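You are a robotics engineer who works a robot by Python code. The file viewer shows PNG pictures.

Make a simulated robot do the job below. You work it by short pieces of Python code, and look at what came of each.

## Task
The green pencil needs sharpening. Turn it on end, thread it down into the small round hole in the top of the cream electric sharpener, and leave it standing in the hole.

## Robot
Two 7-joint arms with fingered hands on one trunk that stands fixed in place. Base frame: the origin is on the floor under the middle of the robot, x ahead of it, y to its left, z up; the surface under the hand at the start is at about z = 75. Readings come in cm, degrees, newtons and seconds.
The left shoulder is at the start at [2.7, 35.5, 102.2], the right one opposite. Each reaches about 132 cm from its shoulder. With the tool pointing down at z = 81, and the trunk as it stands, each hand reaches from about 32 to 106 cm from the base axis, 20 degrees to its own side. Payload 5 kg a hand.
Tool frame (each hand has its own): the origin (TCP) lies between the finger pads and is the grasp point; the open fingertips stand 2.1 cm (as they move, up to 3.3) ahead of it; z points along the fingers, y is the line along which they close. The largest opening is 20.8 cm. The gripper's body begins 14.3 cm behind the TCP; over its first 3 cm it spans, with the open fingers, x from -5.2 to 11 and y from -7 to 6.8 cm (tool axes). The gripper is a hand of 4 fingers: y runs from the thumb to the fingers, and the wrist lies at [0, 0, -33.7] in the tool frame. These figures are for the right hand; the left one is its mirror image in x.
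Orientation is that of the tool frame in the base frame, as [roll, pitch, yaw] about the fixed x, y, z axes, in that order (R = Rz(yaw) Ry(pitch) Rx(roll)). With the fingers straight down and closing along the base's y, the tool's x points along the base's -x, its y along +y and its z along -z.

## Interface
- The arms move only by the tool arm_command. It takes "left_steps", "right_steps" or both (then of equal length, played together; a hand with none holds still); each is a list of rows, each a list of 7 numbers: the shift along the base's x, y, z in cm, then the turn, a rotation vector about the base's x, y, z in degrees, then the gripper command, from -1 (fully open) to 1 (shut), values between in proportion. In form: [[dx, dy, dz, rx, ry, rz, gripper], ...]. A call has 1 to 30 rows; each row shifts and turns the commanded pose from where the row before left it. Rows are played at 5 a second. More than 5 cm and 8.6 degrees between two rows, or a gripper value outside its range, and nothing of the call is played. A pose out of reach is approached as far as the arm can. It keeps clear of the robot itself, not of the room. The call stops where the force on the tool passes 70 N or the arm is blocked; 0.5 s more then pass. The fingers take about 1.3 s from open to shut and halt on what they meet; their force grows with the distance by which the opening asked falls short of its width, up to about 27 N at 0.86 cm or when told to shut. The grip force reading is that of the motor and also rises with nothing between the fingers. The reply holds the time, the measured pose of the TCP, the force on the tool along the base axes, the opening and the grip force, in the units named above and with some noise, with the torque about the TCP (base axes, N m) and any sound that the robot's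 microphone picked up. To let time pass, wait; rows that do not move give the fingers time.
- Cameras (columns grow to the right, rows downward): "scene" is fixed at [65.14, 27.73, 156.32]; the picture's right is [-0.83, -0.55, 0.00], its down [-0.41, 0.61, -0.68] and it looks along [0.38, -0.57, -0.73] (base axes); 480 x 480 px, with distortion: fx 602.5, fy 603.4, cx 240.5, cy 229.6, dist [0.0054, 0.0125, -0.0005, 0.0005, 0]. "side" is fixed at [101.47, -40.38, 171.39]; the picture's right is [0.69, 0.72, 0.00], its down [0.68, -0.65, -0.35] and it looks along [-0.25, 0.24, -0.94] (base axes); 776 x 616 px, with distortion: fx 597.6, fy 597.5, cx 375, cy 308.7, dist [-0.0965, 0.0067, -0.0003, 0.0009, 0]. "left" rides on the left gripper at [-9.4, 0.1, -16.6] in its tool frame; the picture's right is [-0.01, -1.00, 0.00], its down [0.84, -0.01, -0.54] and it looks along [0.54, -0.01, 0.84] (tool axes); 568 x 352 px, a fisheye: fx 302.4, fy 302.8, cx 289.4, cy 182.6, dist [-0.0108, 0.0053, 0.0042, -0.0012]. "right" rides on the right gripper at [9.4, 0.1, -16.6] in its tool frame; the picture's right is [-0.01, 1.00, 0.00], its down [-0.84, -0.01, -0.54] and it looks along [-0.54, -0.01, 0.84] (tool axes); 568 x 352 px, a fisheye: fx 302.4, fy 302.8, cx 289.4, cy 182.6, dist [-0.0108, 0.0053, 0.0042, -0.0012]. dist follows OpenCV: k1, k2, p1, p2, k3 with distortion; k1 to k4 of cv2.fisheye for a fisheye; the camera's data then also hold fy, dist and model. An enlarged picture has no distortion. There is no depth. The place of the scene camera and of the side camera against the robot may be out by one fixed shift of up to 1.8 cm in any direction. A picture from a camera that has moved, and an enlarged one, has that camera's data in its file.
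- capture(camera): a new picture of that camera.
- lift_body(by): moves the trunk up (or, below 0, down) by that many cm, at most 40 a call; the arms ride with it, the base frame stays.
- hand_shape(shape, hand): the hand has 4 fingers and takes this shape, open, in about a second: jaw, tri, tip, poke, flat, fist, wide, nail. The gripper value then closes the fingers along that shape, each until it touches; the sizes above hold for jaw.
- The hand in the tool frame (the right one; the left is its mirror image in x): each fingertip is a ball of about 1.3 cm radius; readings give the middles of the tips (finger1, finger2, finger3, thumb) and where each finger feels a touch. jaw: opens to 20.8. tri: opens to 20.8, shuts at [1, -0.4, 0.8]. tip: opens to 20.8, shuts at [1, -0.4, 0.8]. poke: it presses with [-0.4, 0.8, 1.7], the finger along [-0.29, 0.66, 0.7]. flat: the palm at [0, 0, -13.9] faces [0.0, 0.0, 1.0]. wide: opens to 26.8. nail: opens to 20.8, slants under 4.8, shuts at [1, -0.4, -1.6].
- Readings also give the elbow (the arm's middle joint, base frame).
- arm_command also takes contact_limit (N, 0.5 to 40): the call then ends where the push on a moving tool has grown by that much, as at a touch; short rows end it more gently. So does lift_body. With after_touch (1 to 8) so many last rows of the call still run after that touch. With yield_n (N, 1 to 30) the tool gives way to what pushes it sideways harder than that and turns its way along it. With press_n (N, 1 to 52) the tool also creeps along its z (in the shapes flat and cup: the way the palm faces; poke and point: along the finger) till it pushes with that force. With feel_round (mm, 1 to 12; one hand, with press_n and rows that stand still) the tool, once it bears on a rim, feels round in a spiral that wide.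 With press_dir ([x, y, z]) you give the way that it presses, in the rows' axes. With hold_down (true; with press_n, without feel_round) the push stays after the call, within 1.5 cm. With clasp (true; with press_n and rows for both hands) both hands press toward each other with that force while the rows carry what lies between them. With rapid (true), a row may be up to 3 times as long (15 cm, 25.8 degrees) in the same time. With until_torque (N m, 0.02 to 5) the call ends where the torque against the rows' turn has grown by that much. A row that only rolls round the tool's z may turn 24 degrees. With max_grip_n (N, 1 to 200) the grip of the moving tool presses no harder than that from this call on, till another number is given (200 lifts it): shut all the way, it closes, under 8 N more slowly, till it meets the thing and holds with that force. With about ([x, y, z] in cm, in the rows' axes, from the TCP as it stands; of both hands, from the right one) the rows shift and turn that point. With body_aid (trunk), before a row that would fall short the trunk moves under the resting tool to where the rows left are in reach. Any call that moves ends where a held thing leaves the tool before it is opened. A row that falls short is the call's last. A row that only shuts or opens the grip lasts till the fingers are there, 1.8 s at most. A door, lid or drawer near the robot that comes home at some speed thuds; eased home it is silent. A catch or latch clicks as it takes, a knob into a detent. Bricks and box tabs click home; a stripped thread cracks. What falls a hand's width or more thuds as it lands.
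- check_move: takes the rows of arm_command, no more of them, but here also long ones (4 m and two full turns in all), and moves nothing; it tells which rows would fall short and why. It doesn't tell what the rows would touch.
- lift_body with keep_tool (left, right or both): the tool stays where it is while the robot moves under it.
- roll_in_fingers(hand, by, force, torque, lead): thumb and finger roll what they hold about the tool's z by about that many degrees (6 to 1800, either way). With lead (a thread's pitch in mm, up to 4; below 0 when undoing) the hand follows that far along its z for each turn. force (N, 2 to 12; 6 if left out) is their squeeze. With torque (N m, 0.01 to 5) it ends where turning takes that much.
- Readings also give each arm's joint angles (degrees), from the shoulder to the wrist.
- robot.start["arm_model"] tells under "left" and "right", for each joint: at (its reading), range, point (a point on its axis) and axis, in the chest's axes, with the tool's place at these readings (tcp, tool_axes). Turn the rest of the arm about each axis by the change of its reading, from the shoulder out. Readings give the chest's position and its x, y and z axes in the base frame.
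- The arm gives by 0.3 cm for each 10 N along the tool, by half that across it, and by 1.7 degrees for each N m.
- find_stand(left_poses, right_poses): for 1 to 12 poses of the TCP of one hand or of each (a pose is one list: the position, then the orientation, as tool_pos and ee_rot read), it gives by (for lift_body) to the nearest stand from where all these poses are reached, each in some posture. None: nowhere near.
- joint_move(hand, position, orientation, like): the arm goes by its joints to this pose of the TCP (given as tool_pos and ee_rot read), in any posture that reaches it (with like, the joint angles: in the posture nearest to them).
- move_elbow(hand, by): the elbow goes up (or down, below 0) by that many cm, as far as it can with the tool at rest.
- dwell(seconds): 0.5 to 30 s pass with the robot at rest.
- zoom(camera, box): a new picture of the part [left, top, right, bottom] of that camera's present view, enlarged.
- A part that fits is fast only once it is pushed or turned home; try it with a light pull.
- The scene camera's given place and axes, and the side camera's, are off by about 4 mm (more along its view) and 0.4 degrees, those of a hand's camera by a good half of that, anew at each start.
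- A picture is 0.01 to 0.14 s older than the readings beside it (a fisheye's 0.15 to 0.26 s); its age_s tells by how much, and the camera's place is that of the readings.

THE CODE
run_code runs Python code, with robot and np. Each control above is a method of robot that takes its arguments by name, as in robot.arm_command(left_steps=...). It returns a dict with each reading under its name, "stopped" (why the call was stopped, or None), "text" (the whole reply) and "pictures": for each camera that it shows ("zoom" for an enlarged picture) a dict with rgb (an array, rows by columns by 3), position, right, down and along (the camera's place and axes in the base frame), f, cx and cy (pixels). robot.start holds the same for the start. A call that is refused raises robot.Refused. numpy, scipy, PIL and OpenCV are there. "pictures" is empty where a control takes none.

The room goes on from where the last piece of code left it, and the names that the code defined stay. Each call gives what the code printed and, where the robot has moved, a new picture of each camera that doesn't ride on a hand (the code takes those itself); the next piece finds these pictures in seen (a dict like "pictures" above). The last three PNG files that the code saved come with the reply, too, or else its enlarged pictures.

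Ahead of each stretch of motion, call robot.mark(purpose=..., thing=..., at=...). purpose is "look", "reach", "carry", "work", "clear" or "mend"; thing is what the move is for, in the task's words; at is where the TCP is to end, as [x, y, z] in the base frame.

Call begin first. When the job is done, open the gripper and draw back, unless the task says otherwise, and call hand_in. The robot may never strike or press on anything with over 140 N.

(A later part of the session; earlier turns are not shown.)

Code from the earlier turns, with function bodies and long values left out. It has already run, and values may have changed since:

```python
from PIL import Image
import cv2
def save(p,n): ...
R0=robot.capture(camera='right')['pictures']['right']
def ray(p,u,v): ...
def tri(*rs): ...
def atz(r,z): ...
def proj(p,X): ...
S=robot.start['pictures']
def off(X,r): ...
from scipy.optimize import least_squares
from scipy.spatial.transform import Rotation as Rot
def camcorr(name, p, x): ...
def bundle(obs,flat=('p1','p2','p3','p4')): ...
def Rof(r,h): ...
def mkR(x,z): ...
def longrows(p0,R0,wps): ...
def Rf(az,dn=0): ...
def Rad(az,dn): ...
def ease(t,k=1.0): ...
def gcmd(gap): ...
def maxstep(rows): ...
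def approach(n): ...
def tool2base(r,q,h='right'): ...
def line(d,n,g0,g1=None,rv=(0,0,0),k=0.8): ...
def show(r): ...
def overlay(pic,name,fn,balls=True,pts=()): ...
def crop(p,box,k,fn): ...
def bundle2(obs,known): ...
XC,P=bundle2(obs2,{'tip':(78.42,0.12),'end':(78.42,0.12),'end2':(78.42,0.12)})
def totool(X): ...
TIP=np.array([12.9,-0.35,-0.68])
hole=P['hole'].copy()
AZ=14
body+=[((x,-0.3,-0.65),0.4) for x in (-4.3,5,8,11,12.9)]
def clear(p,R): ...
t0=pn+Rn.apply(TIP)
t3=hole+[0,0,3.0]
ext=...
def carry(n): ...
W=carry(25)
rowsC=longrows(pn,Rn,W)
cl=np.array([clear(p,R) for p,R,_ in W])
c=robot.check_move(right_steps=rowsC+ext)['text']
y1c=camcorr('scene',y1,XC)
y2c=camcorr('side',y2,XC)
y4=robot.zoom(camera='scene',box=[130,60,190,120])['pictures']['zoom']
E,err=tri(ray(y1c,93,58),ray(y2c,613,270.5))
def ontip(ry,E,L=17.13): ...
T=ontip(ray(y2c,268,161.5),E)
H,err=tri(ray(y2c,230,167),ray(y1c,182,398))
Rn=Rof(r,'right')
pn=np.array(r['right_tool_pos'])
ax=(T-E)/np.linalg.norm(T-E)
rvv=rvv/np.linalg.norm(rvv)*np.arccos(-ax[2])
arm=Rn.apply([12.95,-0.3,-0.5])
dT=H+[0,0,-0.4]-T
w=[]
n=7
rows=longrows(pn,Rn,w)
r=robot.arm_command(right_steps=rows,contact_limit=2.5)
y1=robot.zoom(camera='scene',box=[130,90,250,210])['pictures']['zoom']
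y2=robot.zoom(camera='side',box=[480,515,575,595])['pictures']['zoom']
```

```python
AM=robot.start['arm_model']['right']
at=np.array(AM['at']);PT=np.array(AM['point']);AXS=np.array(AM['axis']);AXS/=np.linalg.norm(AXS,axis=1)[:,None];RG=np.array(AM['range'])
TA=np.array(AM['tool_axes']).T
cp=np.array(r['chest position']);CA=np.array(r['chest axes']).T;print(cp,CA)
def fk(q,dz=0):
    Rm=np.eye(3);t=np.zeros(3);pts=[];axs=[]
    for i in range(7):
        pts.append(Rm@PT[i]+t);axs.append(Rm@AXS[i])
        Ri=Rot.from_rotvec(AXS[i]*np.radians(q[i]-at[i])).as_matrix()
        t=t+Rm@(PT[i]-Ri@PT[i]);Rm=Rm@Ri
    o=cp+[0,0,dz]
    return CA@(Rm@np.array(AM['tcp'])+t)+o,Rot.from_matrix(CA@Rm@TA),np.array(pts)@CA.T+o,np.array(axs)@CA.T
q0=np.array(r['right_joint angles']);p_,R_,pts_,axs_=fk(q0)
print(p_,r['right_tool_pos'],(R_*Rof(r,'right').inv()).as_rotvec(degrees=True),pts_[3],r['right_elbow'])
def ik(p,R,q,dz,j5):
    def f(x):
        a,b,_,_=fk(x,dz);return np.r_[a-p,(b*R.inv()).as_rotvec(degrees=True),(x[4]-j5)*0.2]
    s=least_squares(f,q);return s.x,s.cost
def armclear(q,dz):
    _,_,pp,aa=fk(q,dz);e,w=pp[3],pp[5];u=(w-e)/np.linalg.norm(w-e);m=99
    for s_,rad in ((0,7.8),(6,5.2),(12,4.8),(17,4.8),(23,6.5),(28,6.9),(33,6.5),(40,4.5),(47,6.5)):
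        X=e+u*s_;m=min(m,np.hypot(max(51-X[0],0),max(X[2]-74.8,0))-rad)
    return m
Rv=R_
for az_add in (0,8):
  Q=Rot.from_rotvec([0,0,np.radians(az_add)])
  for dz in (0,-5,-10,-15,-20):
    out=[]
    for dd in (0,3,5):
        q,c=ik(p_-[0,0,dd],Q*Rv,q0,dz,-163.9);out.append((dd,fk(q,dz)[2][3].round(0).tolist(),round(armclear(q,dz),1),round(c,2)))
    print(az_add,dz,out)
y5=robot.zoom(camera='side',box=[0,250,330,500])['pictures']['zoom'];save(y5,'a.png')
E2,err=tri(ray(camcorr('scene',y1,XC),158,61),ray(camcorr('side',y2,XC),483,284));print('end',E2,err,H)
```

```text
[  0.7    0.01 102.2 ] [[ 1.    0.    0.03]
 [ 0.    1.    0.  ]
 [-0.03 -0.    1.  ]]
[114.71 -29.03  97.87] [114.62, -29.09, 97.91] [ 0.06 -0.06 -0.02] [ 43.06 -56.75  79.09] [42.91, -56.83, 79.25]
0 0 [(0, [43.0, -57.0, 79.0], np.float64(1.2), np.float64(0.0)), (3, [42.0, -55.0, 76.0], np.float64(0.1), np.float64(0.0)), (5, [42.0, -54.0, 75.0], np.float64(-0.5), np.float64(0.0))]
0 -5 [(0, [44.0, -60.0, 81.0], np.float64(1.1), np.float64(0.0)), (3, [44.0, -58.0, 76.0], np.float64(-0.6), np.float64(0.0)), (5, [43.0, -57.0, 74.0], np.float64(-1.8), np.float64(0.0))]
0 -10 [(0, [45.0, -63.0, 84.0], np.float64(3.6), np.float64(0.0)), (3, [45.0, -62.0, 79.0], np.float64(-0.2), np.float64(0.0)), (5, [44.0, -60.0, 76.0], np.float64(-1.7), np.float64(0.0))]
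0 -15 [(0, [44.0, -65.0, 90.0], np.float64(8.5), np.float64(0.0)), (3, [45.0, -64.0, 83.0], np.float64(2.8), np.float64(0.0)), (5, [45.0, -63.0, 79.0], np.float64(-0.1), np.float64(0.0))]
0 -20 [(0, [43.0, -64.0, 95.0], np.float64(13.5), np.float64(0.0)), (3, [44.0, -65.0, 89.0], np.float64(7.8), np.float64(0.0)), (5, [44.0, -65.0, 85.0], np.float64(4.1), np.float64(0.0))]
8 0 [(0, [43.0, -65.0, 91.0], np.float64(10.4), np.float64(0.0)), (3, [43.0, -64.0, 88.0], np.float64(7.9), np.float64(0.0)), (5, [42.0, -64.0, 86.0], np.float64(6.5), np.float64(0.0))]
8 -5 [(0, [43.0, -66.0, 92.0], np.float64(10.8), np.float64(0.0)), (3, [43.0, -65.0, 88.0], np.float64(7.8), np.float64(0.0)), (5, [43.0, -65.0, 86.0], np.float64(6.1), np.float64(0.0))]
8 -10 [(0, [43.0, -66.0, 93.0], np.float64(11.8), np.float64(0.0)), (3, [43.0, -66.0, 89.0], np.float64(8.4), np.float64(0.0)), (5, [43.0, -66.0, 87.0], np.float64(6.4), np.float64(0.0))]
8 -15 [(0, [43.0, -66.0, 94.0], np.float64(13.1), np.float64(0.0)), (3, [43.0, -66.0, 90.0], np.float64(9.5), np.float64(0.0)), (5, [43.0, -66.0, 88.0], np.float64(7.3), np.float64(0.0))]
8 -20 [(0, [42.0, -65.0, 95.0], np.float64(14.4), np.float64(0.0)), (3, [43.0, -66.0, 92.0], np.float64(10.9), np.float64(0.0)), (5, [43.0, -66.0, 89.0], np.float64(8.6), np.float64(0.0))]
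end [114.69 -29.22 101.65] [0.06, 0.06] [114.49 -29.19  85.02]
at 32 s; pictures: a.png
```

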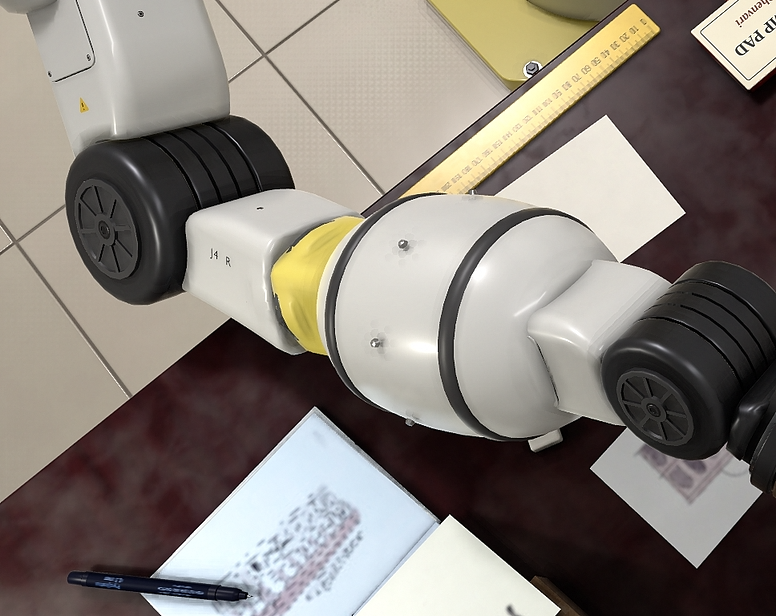

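```python
Rn=Rof(r,'right');pn=np.array(r['right_tool_pos'])
y6=robot.zoom(camera='side',box=[390,400,580,610])['pictures']['zoom'];save(y6,'a.png')
sdc=camcorr('side',S['side'],XC)
for nm,uv in (('L base',(455,449)),('L mid',(524,460)),('L dist',(546,506)),('R base',(410,525)),('R mid',(456,583)),('R dist',(506,580))):
    print(nm,totool(atz(ray(sdc,*uv),pn[2]+2.9+1.5)))
def minnorm(q,p,R,n=20):
    q=q.copy();pa,Ra,_,_=fk(q);rv=(R*Ra.inv()).as_rotvec();tr=[]
    for i in range(1,n+1):
        pt=pa+(p-pa)*i/n;Rt=Rot.from_rotvec(rv*i/n)*Ra
        for k in range(3):
            a,b,pp,aa=fk(q);J=np.r_[np.cross(aa,a-pp).T,aa.T*30]
            q+=np.degrees(np.linalg.pinv(J)@np.r_[pt-a,(Rt*b.inv()).as_rotvec()*30])
        tr.append((q.copy(),fk(q)[2][3],armclear(q,0)))
    return tr
for add in (10,):
    Q=Rot.from_rotvec([0,0,np.radians(add)])
    for t in minnorm(q0,p_,Q*Rv)[3::4]: print(t)
    for dd in (0,3,4,5,6):
        q,c=ik(p_-[0,0,dd],Q*Rv,q0,0,-163.9);print(dd,q,fk(q)[2][3],round(armclear(q,0),1),np.array(clear(pn-[0,0,dd],Q*Rn)))
    print('bottle in tool',(Q*Rn).inv().apply(np.array([104.47,-29.95,88.5])-pn))
```

```text
L base [ -4.63   4.56 -13.79]
L mid [-4.49  7.69 -6.42]
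L dist [-4.42  4.49 -1.86]
R base [ -4.65  -5.35 -13.79]
R mid [-4.53 -7.88 -6.4 ]
R dist [-4.45 -4.75 -1.92]
(array([  59.24,   28.8 ,  -39.08,   80.12, -159.63,   26.72,  119.99]), array([ 42.96, -58.03,  80.15]), np.float64(1.8537129466128865))
(array([  60.62,   30.53,  -41.56,   79.33, -155.09,   24.29,  118.47]), array([ 42.88, -59.29,  81.36]), np.float64(2.6400270522722797))
(array([  62.29,   32.3 ,  -44.56,   78.41, -150.19,   21.65,  116.8 ]), array([ 42.81, -60.56,  82.76]), np.float64(3.619117497680876))
(array([  64.35,   34.11,  -48.24,   77.38, -144.82,   18.76,  114.96]), array([ 42.76, -61.81,  84.39]), np.float64(4.842602004015304))
(array([  66.97,   35.97,  -52.88,   76.23, -138.82,   15.5 ,  112.91]), array([ 42.74, -63.06,  86.34]), np.float64(6.392901513622987))
0 [  76.83   40.12  -70.95   76.24 -163.9    10.71  150.31] [ 42.9  -65.68  92.88] 12.0 [  3.79 116.34  84.6 ]
3 [  72.43   39.17  -66.79   75.75 -163.9    10.04  146.53] [ 42.56 -65.07  89.93] 9.5 [  2.22 116.34  81.6 ]
4 [  71.06   38.82  -65.51   75.53 -163.9     9.76  145.32] [ 42.43 -64.84  88.99] 8.8 [  1.41 116.34  80.6 ]
5 [  69.73   38.46  -64.29   75.28 -163.9     9.45  144.15] [ 42.3  -64.6   88.08] 8.1 [  0.75 116.34  79.6 ]
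6 [  68.45   38.08  -63.13   75.02 -163.9     9.11  143.  ] [ 42.15 -64.35  87.19] 7.4 [  0.37 116.34  78.6 ]
bottle in tool [ 9.25  3.35 -9.77]
at 32 s; pictures: a.png
```

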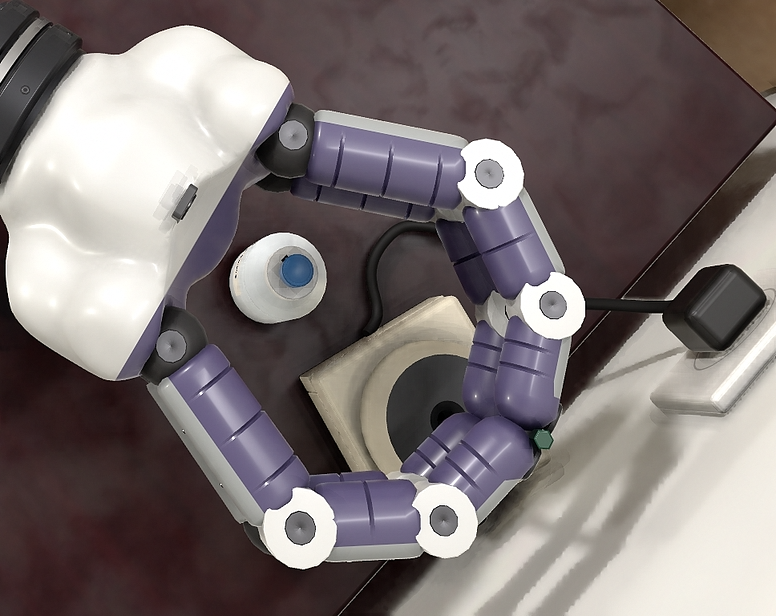

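```python
robot.mark(purpose='work',thing='green pencil into the sharpener hole',at=[114.6,-29.0,94.0])
ab=Rn.apply([0,-0.25,-0.45])
rows=line([-0.08,0,-1.0],6,1.0,rv=[0,0,10])
print(robot.check_move(right_steps=rows+[[0,0,-4,0,0,0,1]])['text'])
r=robot.arm_command(right_steps=rows,about=[float(a) for a in ab],contact_limit=2.5);show(r)
y1=robot.zoom(camera='scene',box=[130,90,250,210])['pictures']['zoom'];save(y1,'a.png')
y2=robot.zoom(camera='side',box=[480,515,575,595])['pictures']['zoom'];save(y2,'b.png')
print(armclear(np.array(r['right_joint angles']),0))
```

```text
every row is in reach
right fingertips at the last pose, as now bent (base frame): [[112.7, -28.7, 90.0], [112.7, -28.6, 95.8], [113.6, -30.8, 95.7], [113.6, -30.8, 89.9]]
time: 33.3
right_tool_pos: [114.53, -28.99, 96.83]
right_ee_rot: [15.4, 88.6, 39.1]
right_wrist_force: [-0.4, 0.2, -1.1]
right_moment: [0.02, -0.05, -0.1]
right_finger_gap: 0.0
right_finger_force: 4.5
right_shape: nail
right_fingertips: [[2.92, 1.05, -1.59], [-2.93, 1.19, -1.58], [-2.94, -1.23, -1.5], [3.06, -1.19, -1.65]]
right_touch: [[2.6, 0.25, -0.72], [-3.56, 0.3, -0.45], [-2.87, -0.3, -0.51], [2.82, -0.22, -0.81]]
right_joint angles: [64.8, 35.1, -50.5, 76.7, -140.9, 15.8, 112.9]
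right_elbow: [42.27, -62.43, 84.71]
right joints allow a turn about the tool's z of: [140.0, -320.0] 
stopped: None
5.322641583868303
at 33 s; pictures: scene, side, a.png, b.png
```

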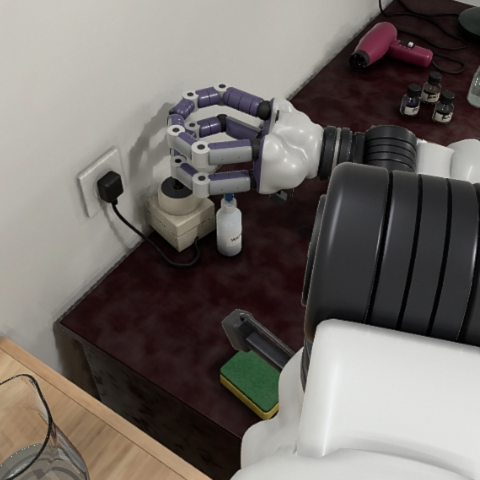

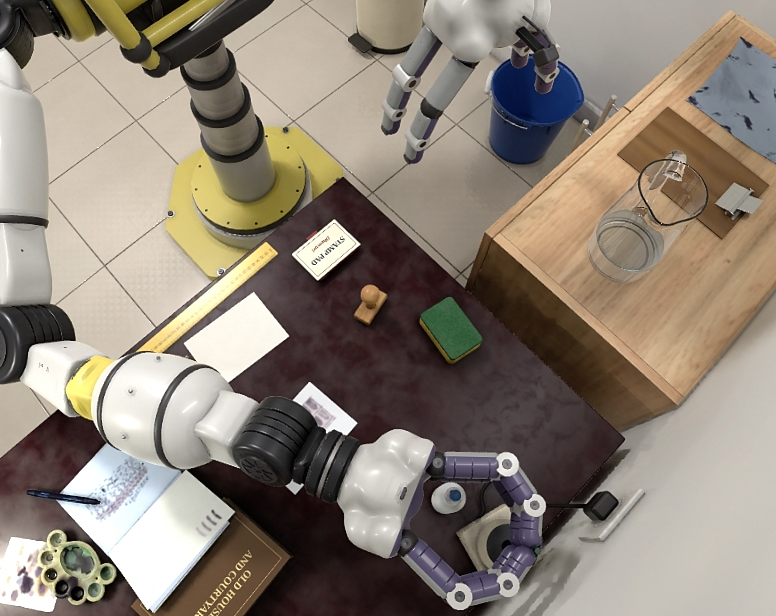

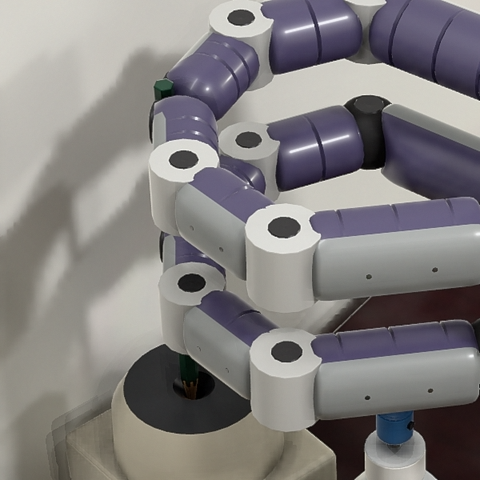

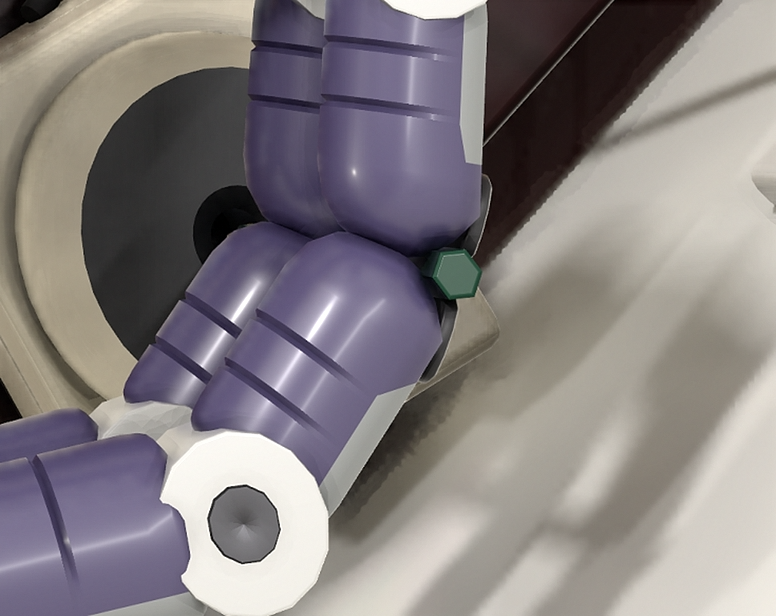

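```python
E3,err=tri(ray(camcorr('scene',y1,XC),163,84),ray(camcorr('side',y2,XC),457,273));print('end',E3,err,'hole',H)
y7=robot.zoom(camera='scene',box=[158,166,198,206])['pictures']['zoom']
y7c=camcorr('scene',y7,XC);I=y7['rgb'].copy()
I=(255*(I/255.)**0.6).astype(np.uint8)
for dz in (-1.5,-1,0,1,2,3):
    cv2.circle(I,tuple(int(round(a)) for a in proj(y7c,H+[0,0,dz])),2,(255,0,0),-1)
Image.fromarray(I).save('a.png')
q1=np.array(r['right_joint angles']);p1,R1_,_,_=fk(q1)
for t in minnorm(q1,p1-[0,0,5],R1_,5): print(t)
R0c=camcorr('right',R0,XC);s0=camcorr('side',S['side'],XC)
print('book corners',tri(ray(sdc,186,471),ray(R0c,220,64)),tri(ray(sdc,234,513),ray(R0c,251,132)),atz(ray(sdc,128,423),76))
```

```text
end [114.53 -29.22 100.65] [0.04, 0.04] hole [114.49 -29.19  85.02]
(array([  64.04,   34.95,  -50.3 ,   76.53, -141.39,   15.22,  112.89]), array([ 42.31, -62.38,  84.24]), np.float64(5.028099882649252))
(array([  63.3 ,   34.8 ,  -50.11,   76.34, -141.86,   14.63,  112.86]), array([ 42.14, -62.27,  83.7 ]), np.float64(4.758063868728134))
(array([  62.56,   34.63,  -49.92,   76.11, -142.32,   14.03,  112.82]), array([ 41.97, -62.15,  83.17]), np.float64(4.5132137195100706))
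(array([  61.85,   34.46,  -49.75,   75.87, -142.75,   13.42,  112.76]), array([ 41.8 , -62.03,  82.65]), np.float64(4.294016201974139))
(array([  61.15,   34.28,  -49.58,   75.59, -143.16,   12.79,  112.68]), array([ 41.63, -61.89,  82.14]), np.float64(4.100695060357833))
book corners (array([ 73.2 , -57.17,  74.99]), [0.26, 0.26]) (array([ 84.16, -54.73,  78.83]), [0.01, 0.01]) [ 60.98 -59.2   76.  ]
at 33 s; pictures: a.png
```

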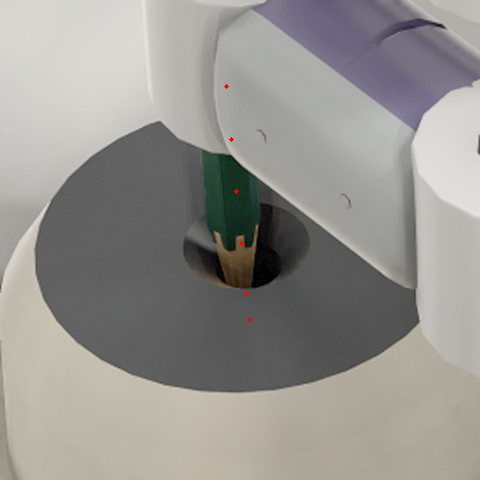

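```python
rows=[[-0.06,-0.03,-0.2,0,0,0,1.0],[-0.04,-0.03,-0.3,0,0,0,1.0]]+[[0,0,-0.33,0,0,0,1.0]]*10
r=robot.arm_command(right_steps=rows,contact_limit=2.0);show(r)
y1=robot.zoom(camera='scene',box=[130,100,250,220])['pictures']['zoom'];save(y1,'a.png')
y2=robot.zoom(camera='side',box=[425,470,565,600])['pictures']['zoom'];save(y2,'b.png')
y3b=robot.zoom(camera='right',box=[215,0,365,240])['pictures']['zoom'];save(y3b,'c.png')
```

```text
time: 35.5
right_tool_pos: [114.38, -29.08, 95.03]
right_ee_rot: [16.5, 89.0, 40.5]
right_wrist_force: [-1.0, 1.0, -0.1]
right_moment: [-0.02, 0.05, -0.01]
right_finger_gap: 0.0
right_finger_force: 5.0
right_shape: nail
right_fingertips: [[2.92, 1.05, -1.59], [-2.97, 1.21, -1.54], [-2.94, -1.23, -1.5], [3.06, -1.19, -1.65]]
right_touch: [[2.65, 0.23, -0.73], [-3.32, 0.18, -0.51], [-2.89, -0.2, -0.54], [2.88, -0.24, -0.79]]
right_joint angles: [63.5, 35.1, -50.1, 76.6, -140.5, 15.2, 111.7]
right_elbow: [41.93, -62.94, 83.86]
right joints allow a turn about the tool's z of: [140.0, -320.0]
stopped in row 8 (right hand): the force on the tool changed by as much as was asked; the commanded pose now lies on the row's line, as far along as the tool got 
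stopped: stopped in row 8 (right hand): the force on the tool changed by as much as was asked; the commanded pose now lies on the row's line, as far along as the tool got
at 35 s; pictures: scene, side, a.png, b.png, c.png
```

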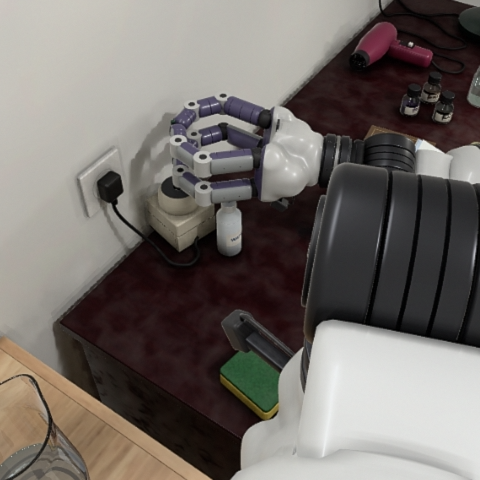

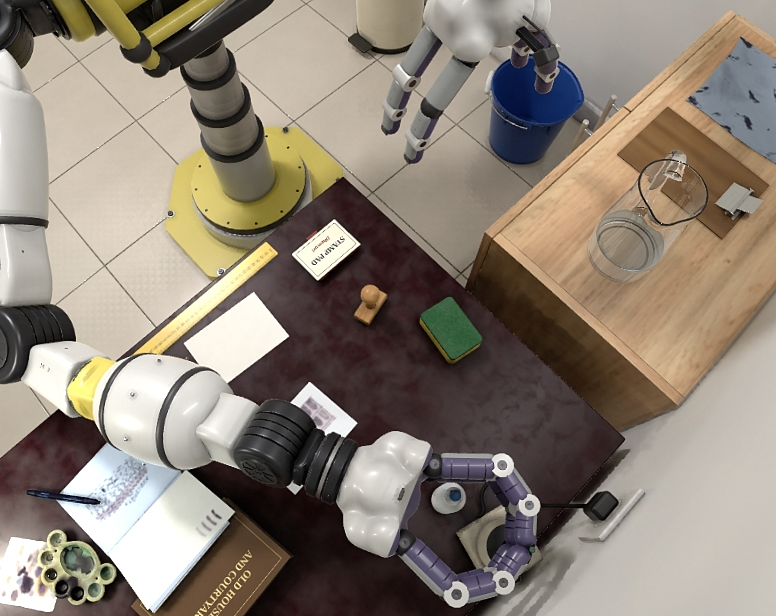

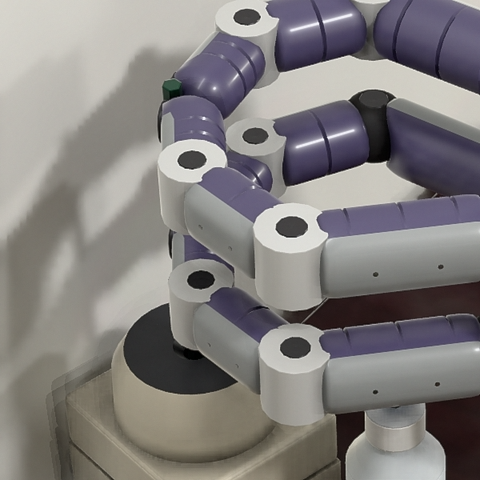

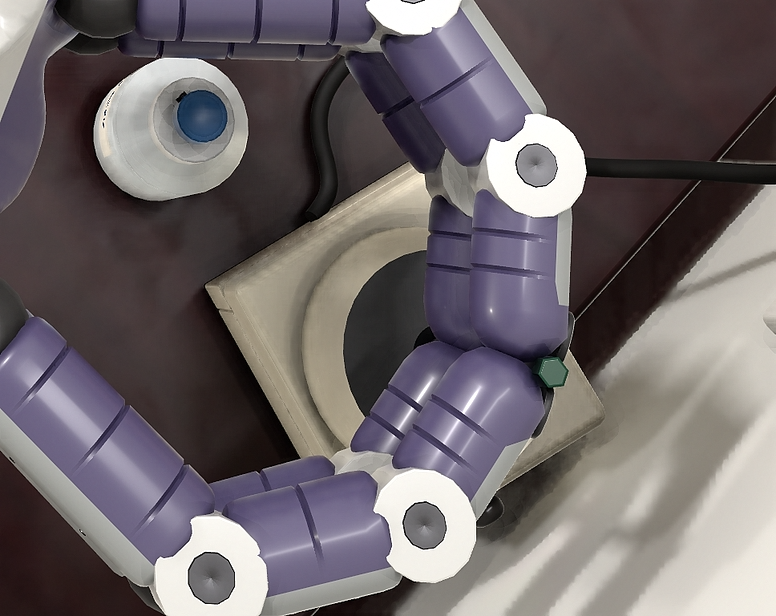

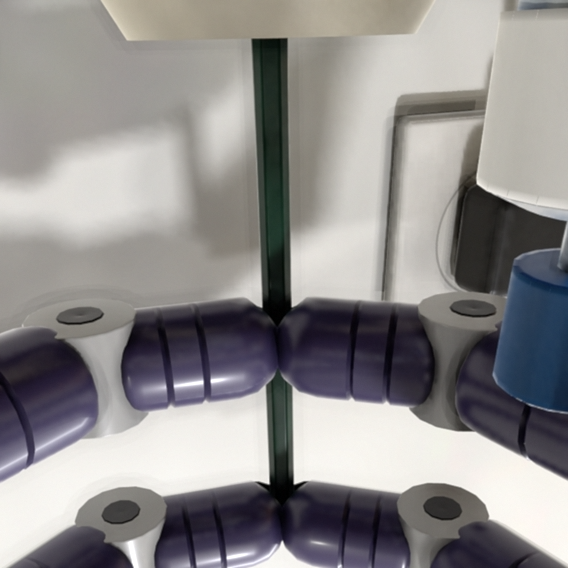

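```python
E4,err=tri(ray(camcorr('scene',y1,XC),172,84),ray(camcorr('side',y2,XC),553,372));print('end',E4,err,'depth',H[2]-(E4[2]-17.13))
r=robot.arm_command(right_steps=[[0,0,0,0,0,0,1.0]]*8,press_n=3,press_dir=[0,0,-1]);show(r)
y1=robot.zoom(camera='scene',box=[130,100,250,220])['pictures']['zoom'];save(y1,'a.png')
y2=robot.zoom(camera='side',box=[425,470,565,600])['pictures']['zoom'];save(y2,'b.png')
y3b=robot.zoom(camera='right',box=[215,0,365,240])['pictures']['zoom'];save(y3b,'c.png')
```

```text
end [114.35 -29.29  98.82] [0.05, 0.05] depth 3.3321666735145072
time: 37.4
right_tool_pos: [114.38, -29.11, 95.03]
right_ee_rot: [13.9, 88.9, 37.9]
right_wrist_force: [0.3, 0.1, 3.8]
right_mean force: [0.07, 0.04, 2.76]
right_moment: [0.0, -0.04, -0.02]
right_finger_gap: 0.0
right_finger_force: 4.9
right_shape: nail
right_fingertips: [[2.92, 1.05, -1.59], [-2.97, 1.21, -1.54], [-2.94, -1.23, -1.5], [3.06, -1.19, -1.65]]
right_touch: [[2.72, 0.18, -0.56], [-3.32, 0.2, -0.54], [-2.88, -0.38, -0.42], [2.86, -0.39, -0.71]]
right_joint angles: [63.4, 35.1, -50.0, 76.5, -140.3, 15.0, 111.5]
right_elbow: [41.93, -62.94, 83.86]
right joints allow a turn about the tool's z of: [140.0, -320.0] 
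stopped: None
at 37 s; pictures: scene, side, a.png, b.png, c.png
```

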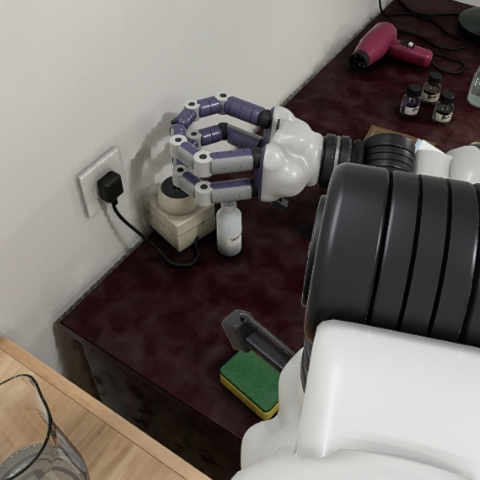

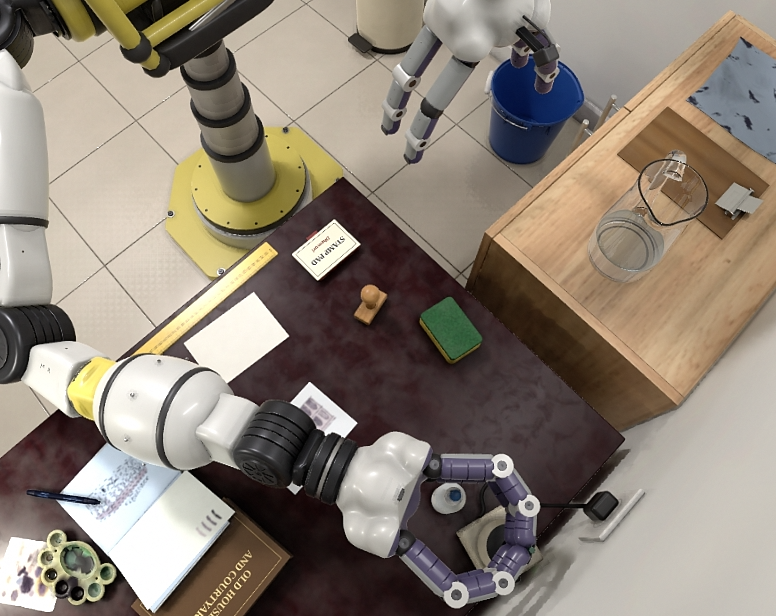

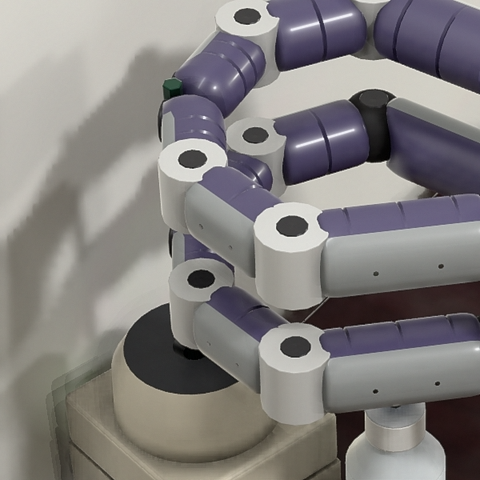

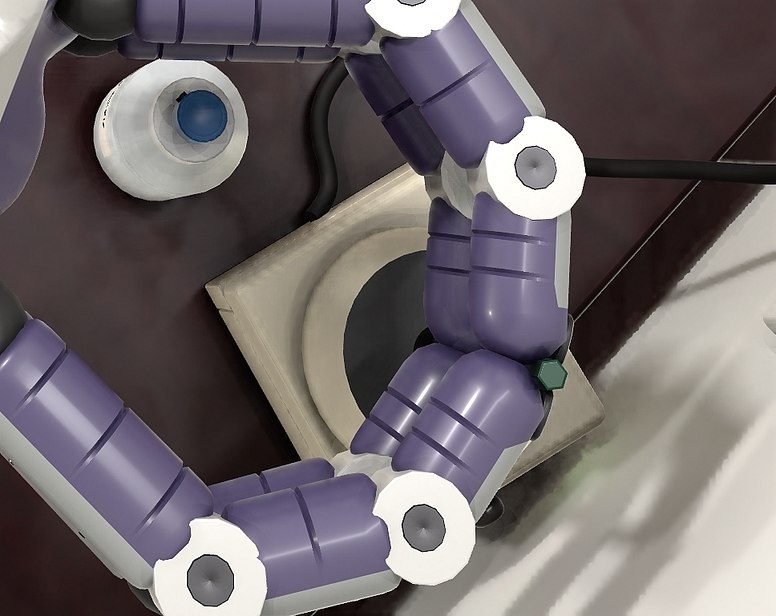

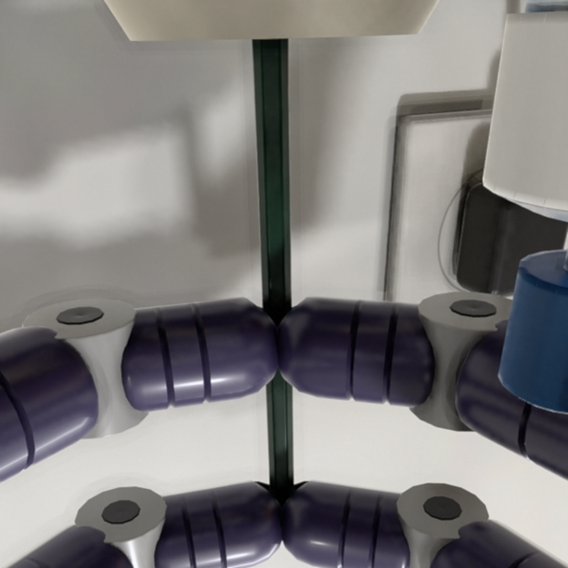

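```python
Rn=Rof(r,'right');pn=np.array(r['right_tool_pos']);zt3=Rn.apply([0,0,1]);zt3[2]=0;zt3/=np.linalg.norm(zt3)
pend=pn-zt3*14+[0,0,10]
robot.mark(purpose='clear',thing='green pencil',at=[float(a) for a in pend])
r=robot.arm_command(right_steps=[[0,0,0,0,0,0,gcmd(3.2)]]*4);show(r)
y1=robot.zoom(camera='scene',box=[130,100,250,220])['pictures']['zoom'];save(y1,'a.png')
y2=robot.zoom(camera='side',box=[425,470,565,600])['pictures']['zoom'];save(y2,'b.png')
y3b=robot.zoom(camera='right',box=[215,0,365,240])['pictures']['zoom'];save(y3b,'c.png')
```

```text
time: 39.4
right_tool_pos: [114.34, -29.11, 94.95]
right_ee_rot: [16.9, 88.9, 40.9]
right_wrist_force: [0.8, -0.4, -0.3]
right_mean force: [0.04, -0.05, 0.58]
right_moment: [-0.01, -0.01, -0.01]
right_finger_gap: 3.15
right_finger_force: 0.0
right_shape: nail
right_fingertips: [[2.85, 2.81, -1.43], [-2.86, 2.91, -1.48], [-2.82, -2.87, -1.44], [2.94, -2.81, -1.64]]
right_joint angles: [63.3, 35.1, -50.0, 76.5, -140.4, 15.1, 111.5]
right_elbow: [41.97, -62.32, 83.85]
right joints allow a turn about the tool's z of: [140.0, -320.0] 
stopped: None
at 39 s; pictures: scene, side, a.png, b.png, c.png
```

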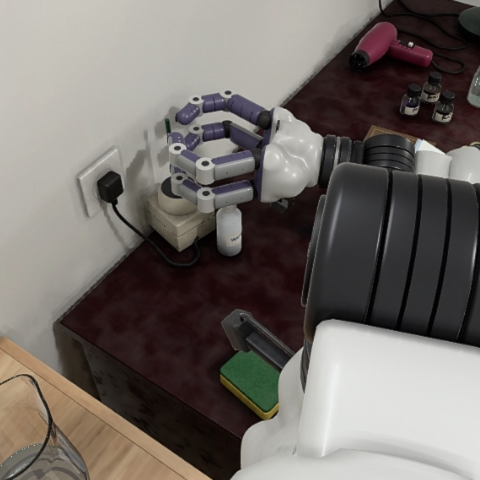

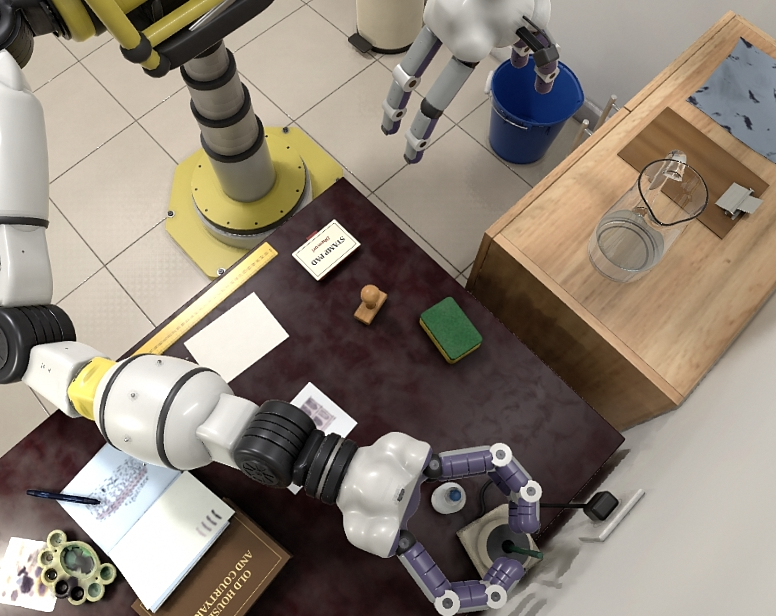

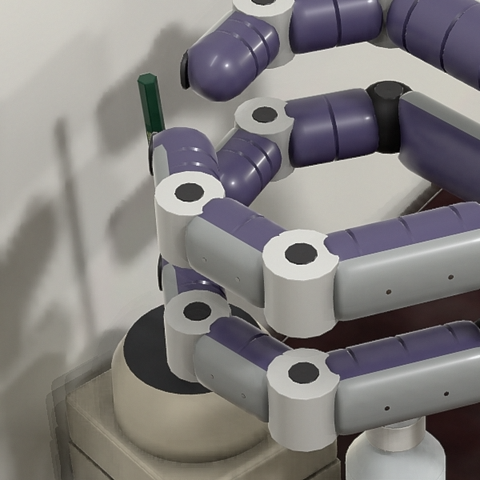

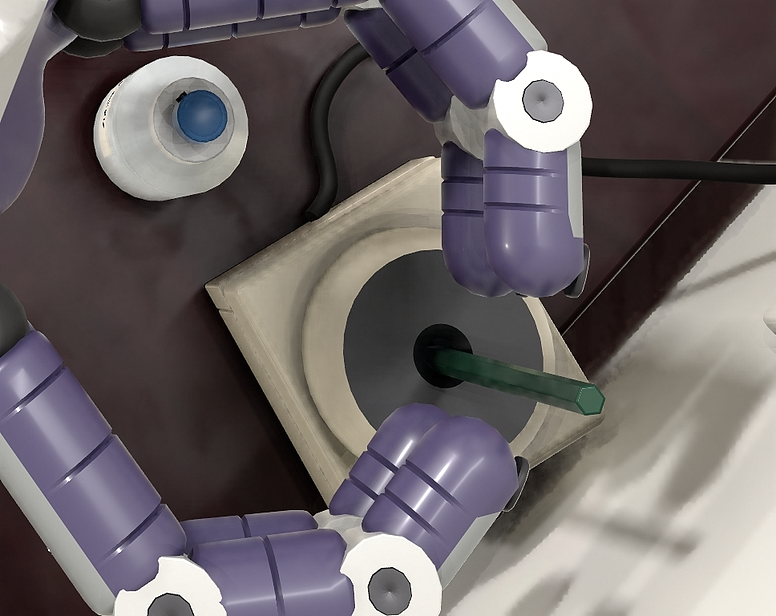

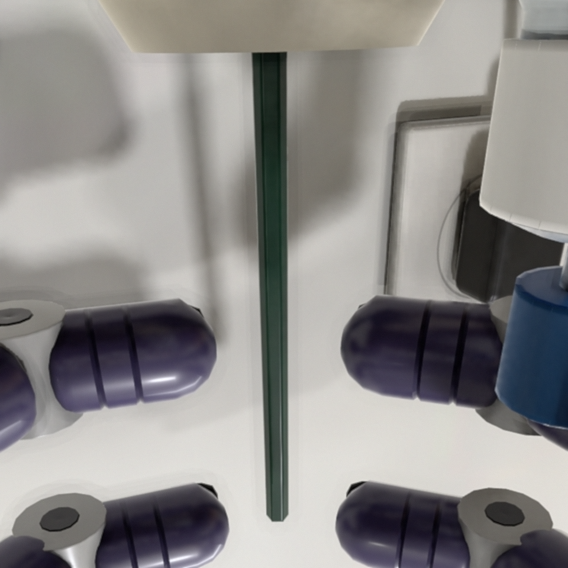

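```python
E5,err=tri(ray(camcorr('scene',y1,XC),148,77),ray(camcorr('side',y2,XC),590,400));v=E5-H
print('end',E5,err,'out',np.linalg.norm(v),'depth',17.13-np.linalg.norm(v),'lean',np.degrees(np.arccos(v[2]/np.linalg.norm(v))))
Rn=Rof(r,'right');pn=np.array(r['right_tool_pos']);yt=Rn.apply([0,1,0])
def retreat(n):
    w=[]
    for i in range(1,n+1):
        s=ease(i/n,0.85)
        c=pn-zt3*5+[0,0,4]
        p=(1-s)**2*pn+2*s*(1-s)*c+s*s*pend
        gg=gcmd(3.2)+(-1-gcmd(3.2))*np.clip((i-5)/(n-6),0,1)
        w.append((p,Rot.from_rotvec(yt*np.radians(15)*s)*Rn,float(gg)))
    return w
Wr=retreat(12);rowsR=longrows(pn,Rn,Wr);print(maxstep(rowsR))
body=[b for b in body if b[1]>0.5]
q=np.array(r['right_joint angles']);pm,Rm_,_,_=fk(q)
for p,R,gg in Wr:
    t=minnorm(q,pm+p-pn,R*Rn.inv()*Rm_,3)[-1];q=t[0]
    print(p,R.apply([0,0,1]),round(gg,2),np.array(clear(p,R)),t[1],round(t[2],1),q[4:6])
print(robot.check_move(right_steps=rowsR)['text'])
```

```text
end [115.41 -29.11  98.82] [0.08, 0.08] out 13.830290275256681 depth 3.299709724743318 lean 3.8551908467826324
(np.float64(2.18), np.float64(1.84))
[114.09 -29.22  95.17] [0.91 0.41 0.01] 0.69 [  2.67 115.77  82.98] [ 41.92 -62.8   84.  ] 5.1 [-140.11   15.83]
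[113.57 -29.45  95.62] [ 0.91  0.41 -0.  ] 0.69 [  3.33 115.24  83.67] [ 41.7  -63.41  84.46] 5.6 [-139.48   17.32]
[112.77 -29.81  96.3 ] [ 0.91  0.41 -0.02] 0.69 [  4.12 114.5   84.7 ] [ 41.37 -64.29  85.16] 6.3 [-138.47   19.47]
[111.69 -30.29  97.19] [ 0.91  0.41 -0.05] 0.69 [  4.77 113.5   86.04] [ 40.92 -65.4   86.1 ] 7.3 [-137.06   22.16]
[110.38 -30.88  98.27] [ 0.91  0.41 -0.08] 0.69 [  5.39 112.26  87.63] [ 40.37 -66.66  87.22] 8.5 [-135.28   25.21]
[108.87 -31.55  99.47] [ 0.91  0.4  -0.11] 0.41 [  6.5  110.85  89.4 ] [ 39.73 -67.98  88.47] 9.9 [-133.19   28.47]
[107.25 -32.27 100.74] [ 0.9   0.4  -0.14] 0.13 [  7.87 109.32  91.23] [ 39.03 -69.25  89.75] 11.4 [-130.93   31.73]
[105.64 -32.99 101.98] [ 0.9   0.4  -0.17] -0.15 [  9.39 107.8   93.01] [ 38.33 -70.41  90.98] 12.7 [-128.67   34.81]
[104.15 -33.66 103.11] [ 0.89  0.4  -0.2 ] -0.44 [ 10.95 106.39  94.62] [ 37.67 -71.39  92.06] 14.0 [-126.6    37.54]
[102.91 -34.21 104.05] [ 0.89  0.4  -0.22] -0.72 [ 12.33 105.21  95.94] [ 37.12 -72.14  92.92] 15.0 [-124.88   39.73]
[102.03 -34.61 104.7 ] [ 0.89  0.4  -0.23] -1.0 [ 13.35 104.38  96.86] [ 36.74 -72.65  93.51] 15.7 [-123.68   41.24]
[101.59 -34.8  105.03] [ 0.89  0.4  -0.24] -1.0 [ 13.86 103.96  97.32] [ 36.54 -72.89  93.8 ] 16.1 [-123.08   41.99]
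every row is in reach
right fingertips at the last pose, as now bent (base frame): [[98.5, -33.1, 102.5], [99.7, -32.5, 108.2], [102.1, -37.8, 108.1], [100.7, -38.3, 102.5]]
at 39 s; pictures: scene, side
```

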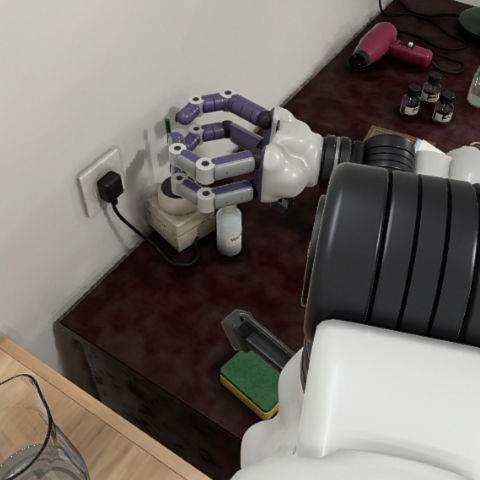

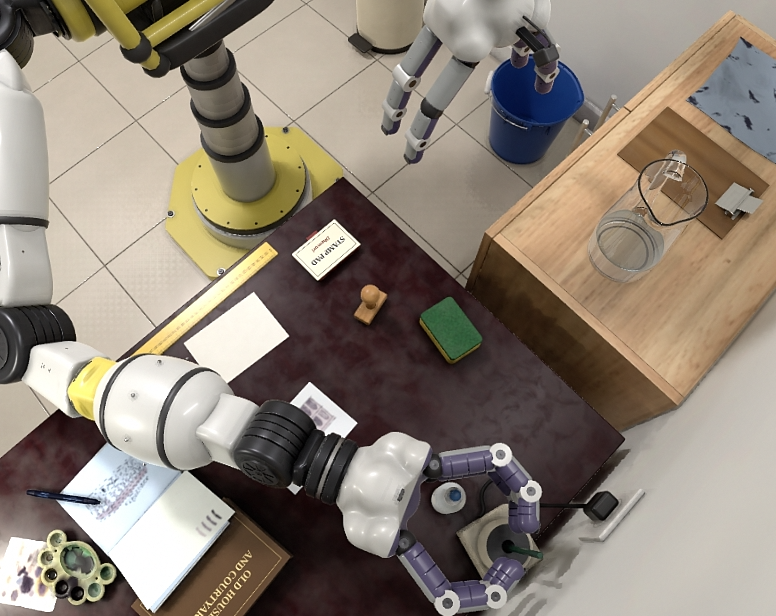

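```python
r=robot.arm_command(right_steps=rowsR);show(r)
y1=robot.zoom(camera='scene',box=[115,110,265,270])['pictures']['zoom'];save(y1,'a.png')
y2=robot.zoom(camera='side',box=[425,470,555,600])['pictures']['zoom'];save(y2,'b.png')
y3b=robot.zoom(camera='side',box=[400,270,510,380])['pictures']['zoom'];save(y3b,'c.png')
```

```text
time: 42.2
right_tool_pos: [101.5, -34.8, 104.87]
right_ee_rot: [178.2, 76.0, -157.9]
right_wrist_force: [0.1, 0.1, -0.9]
right_moment: [-0.01, -0.06, -0.1]
right_finger_gap: 19.24
right_finger_force: 0.0
right_shape: nail
right_fingertips: [[2.86, 11.32, 0.91], [-2.88, 11.31, 0.9], [-2.84, -11.35, 0.9], [2.88, -11.57, 0.92]]
right_joint angles: [73.7, 50.2, -51.6, 96.3, -123.1, 42.3, 112.4]
right_elbow: [36.14, -72.6, 93.7]
right joints allow a turn about the tool's z of: [120.0, -360.0] 
stopped: None
at 42 s; pictures: scene, side, a.png, b.png, c.png
```

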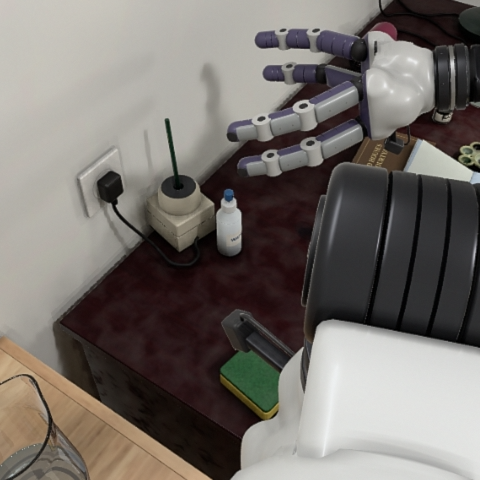

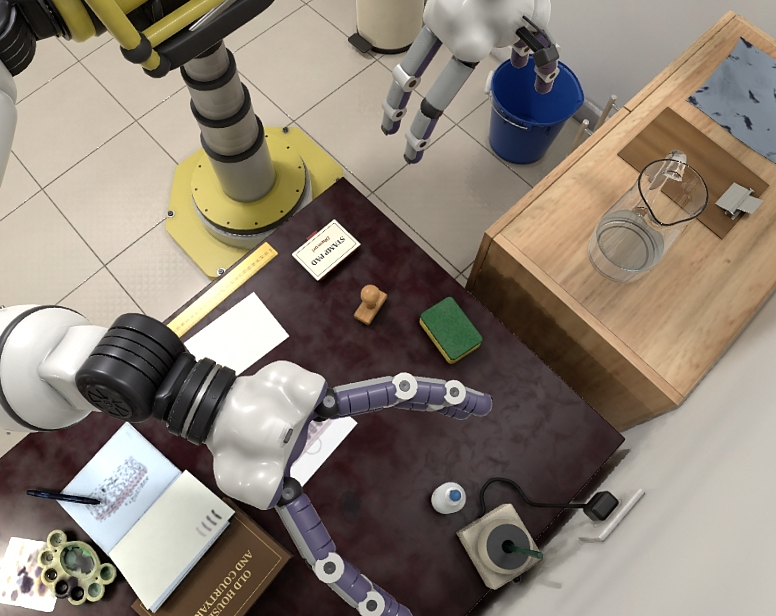

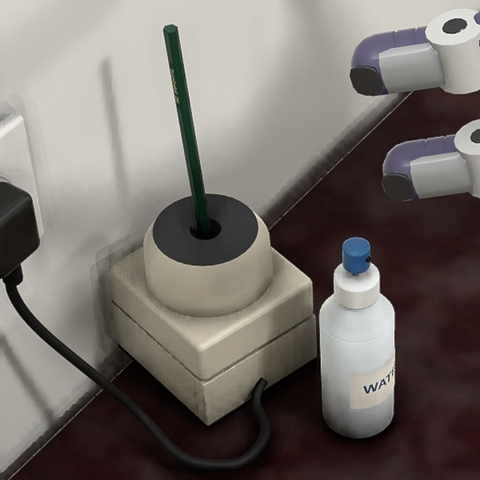

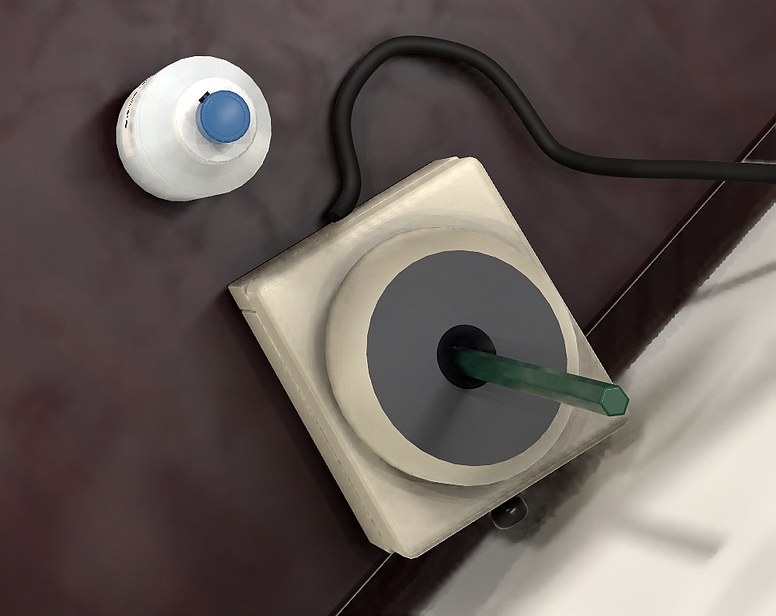

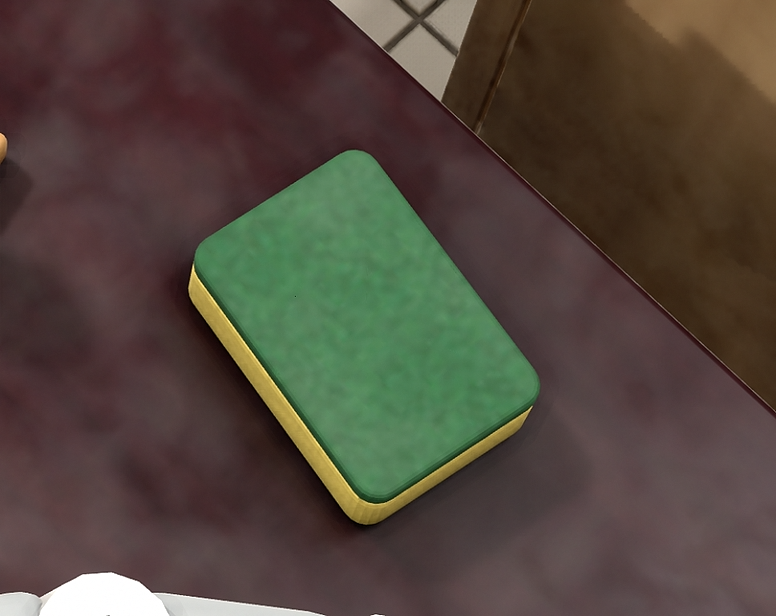

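Request:
hand_in()

```text
Handed in.
```

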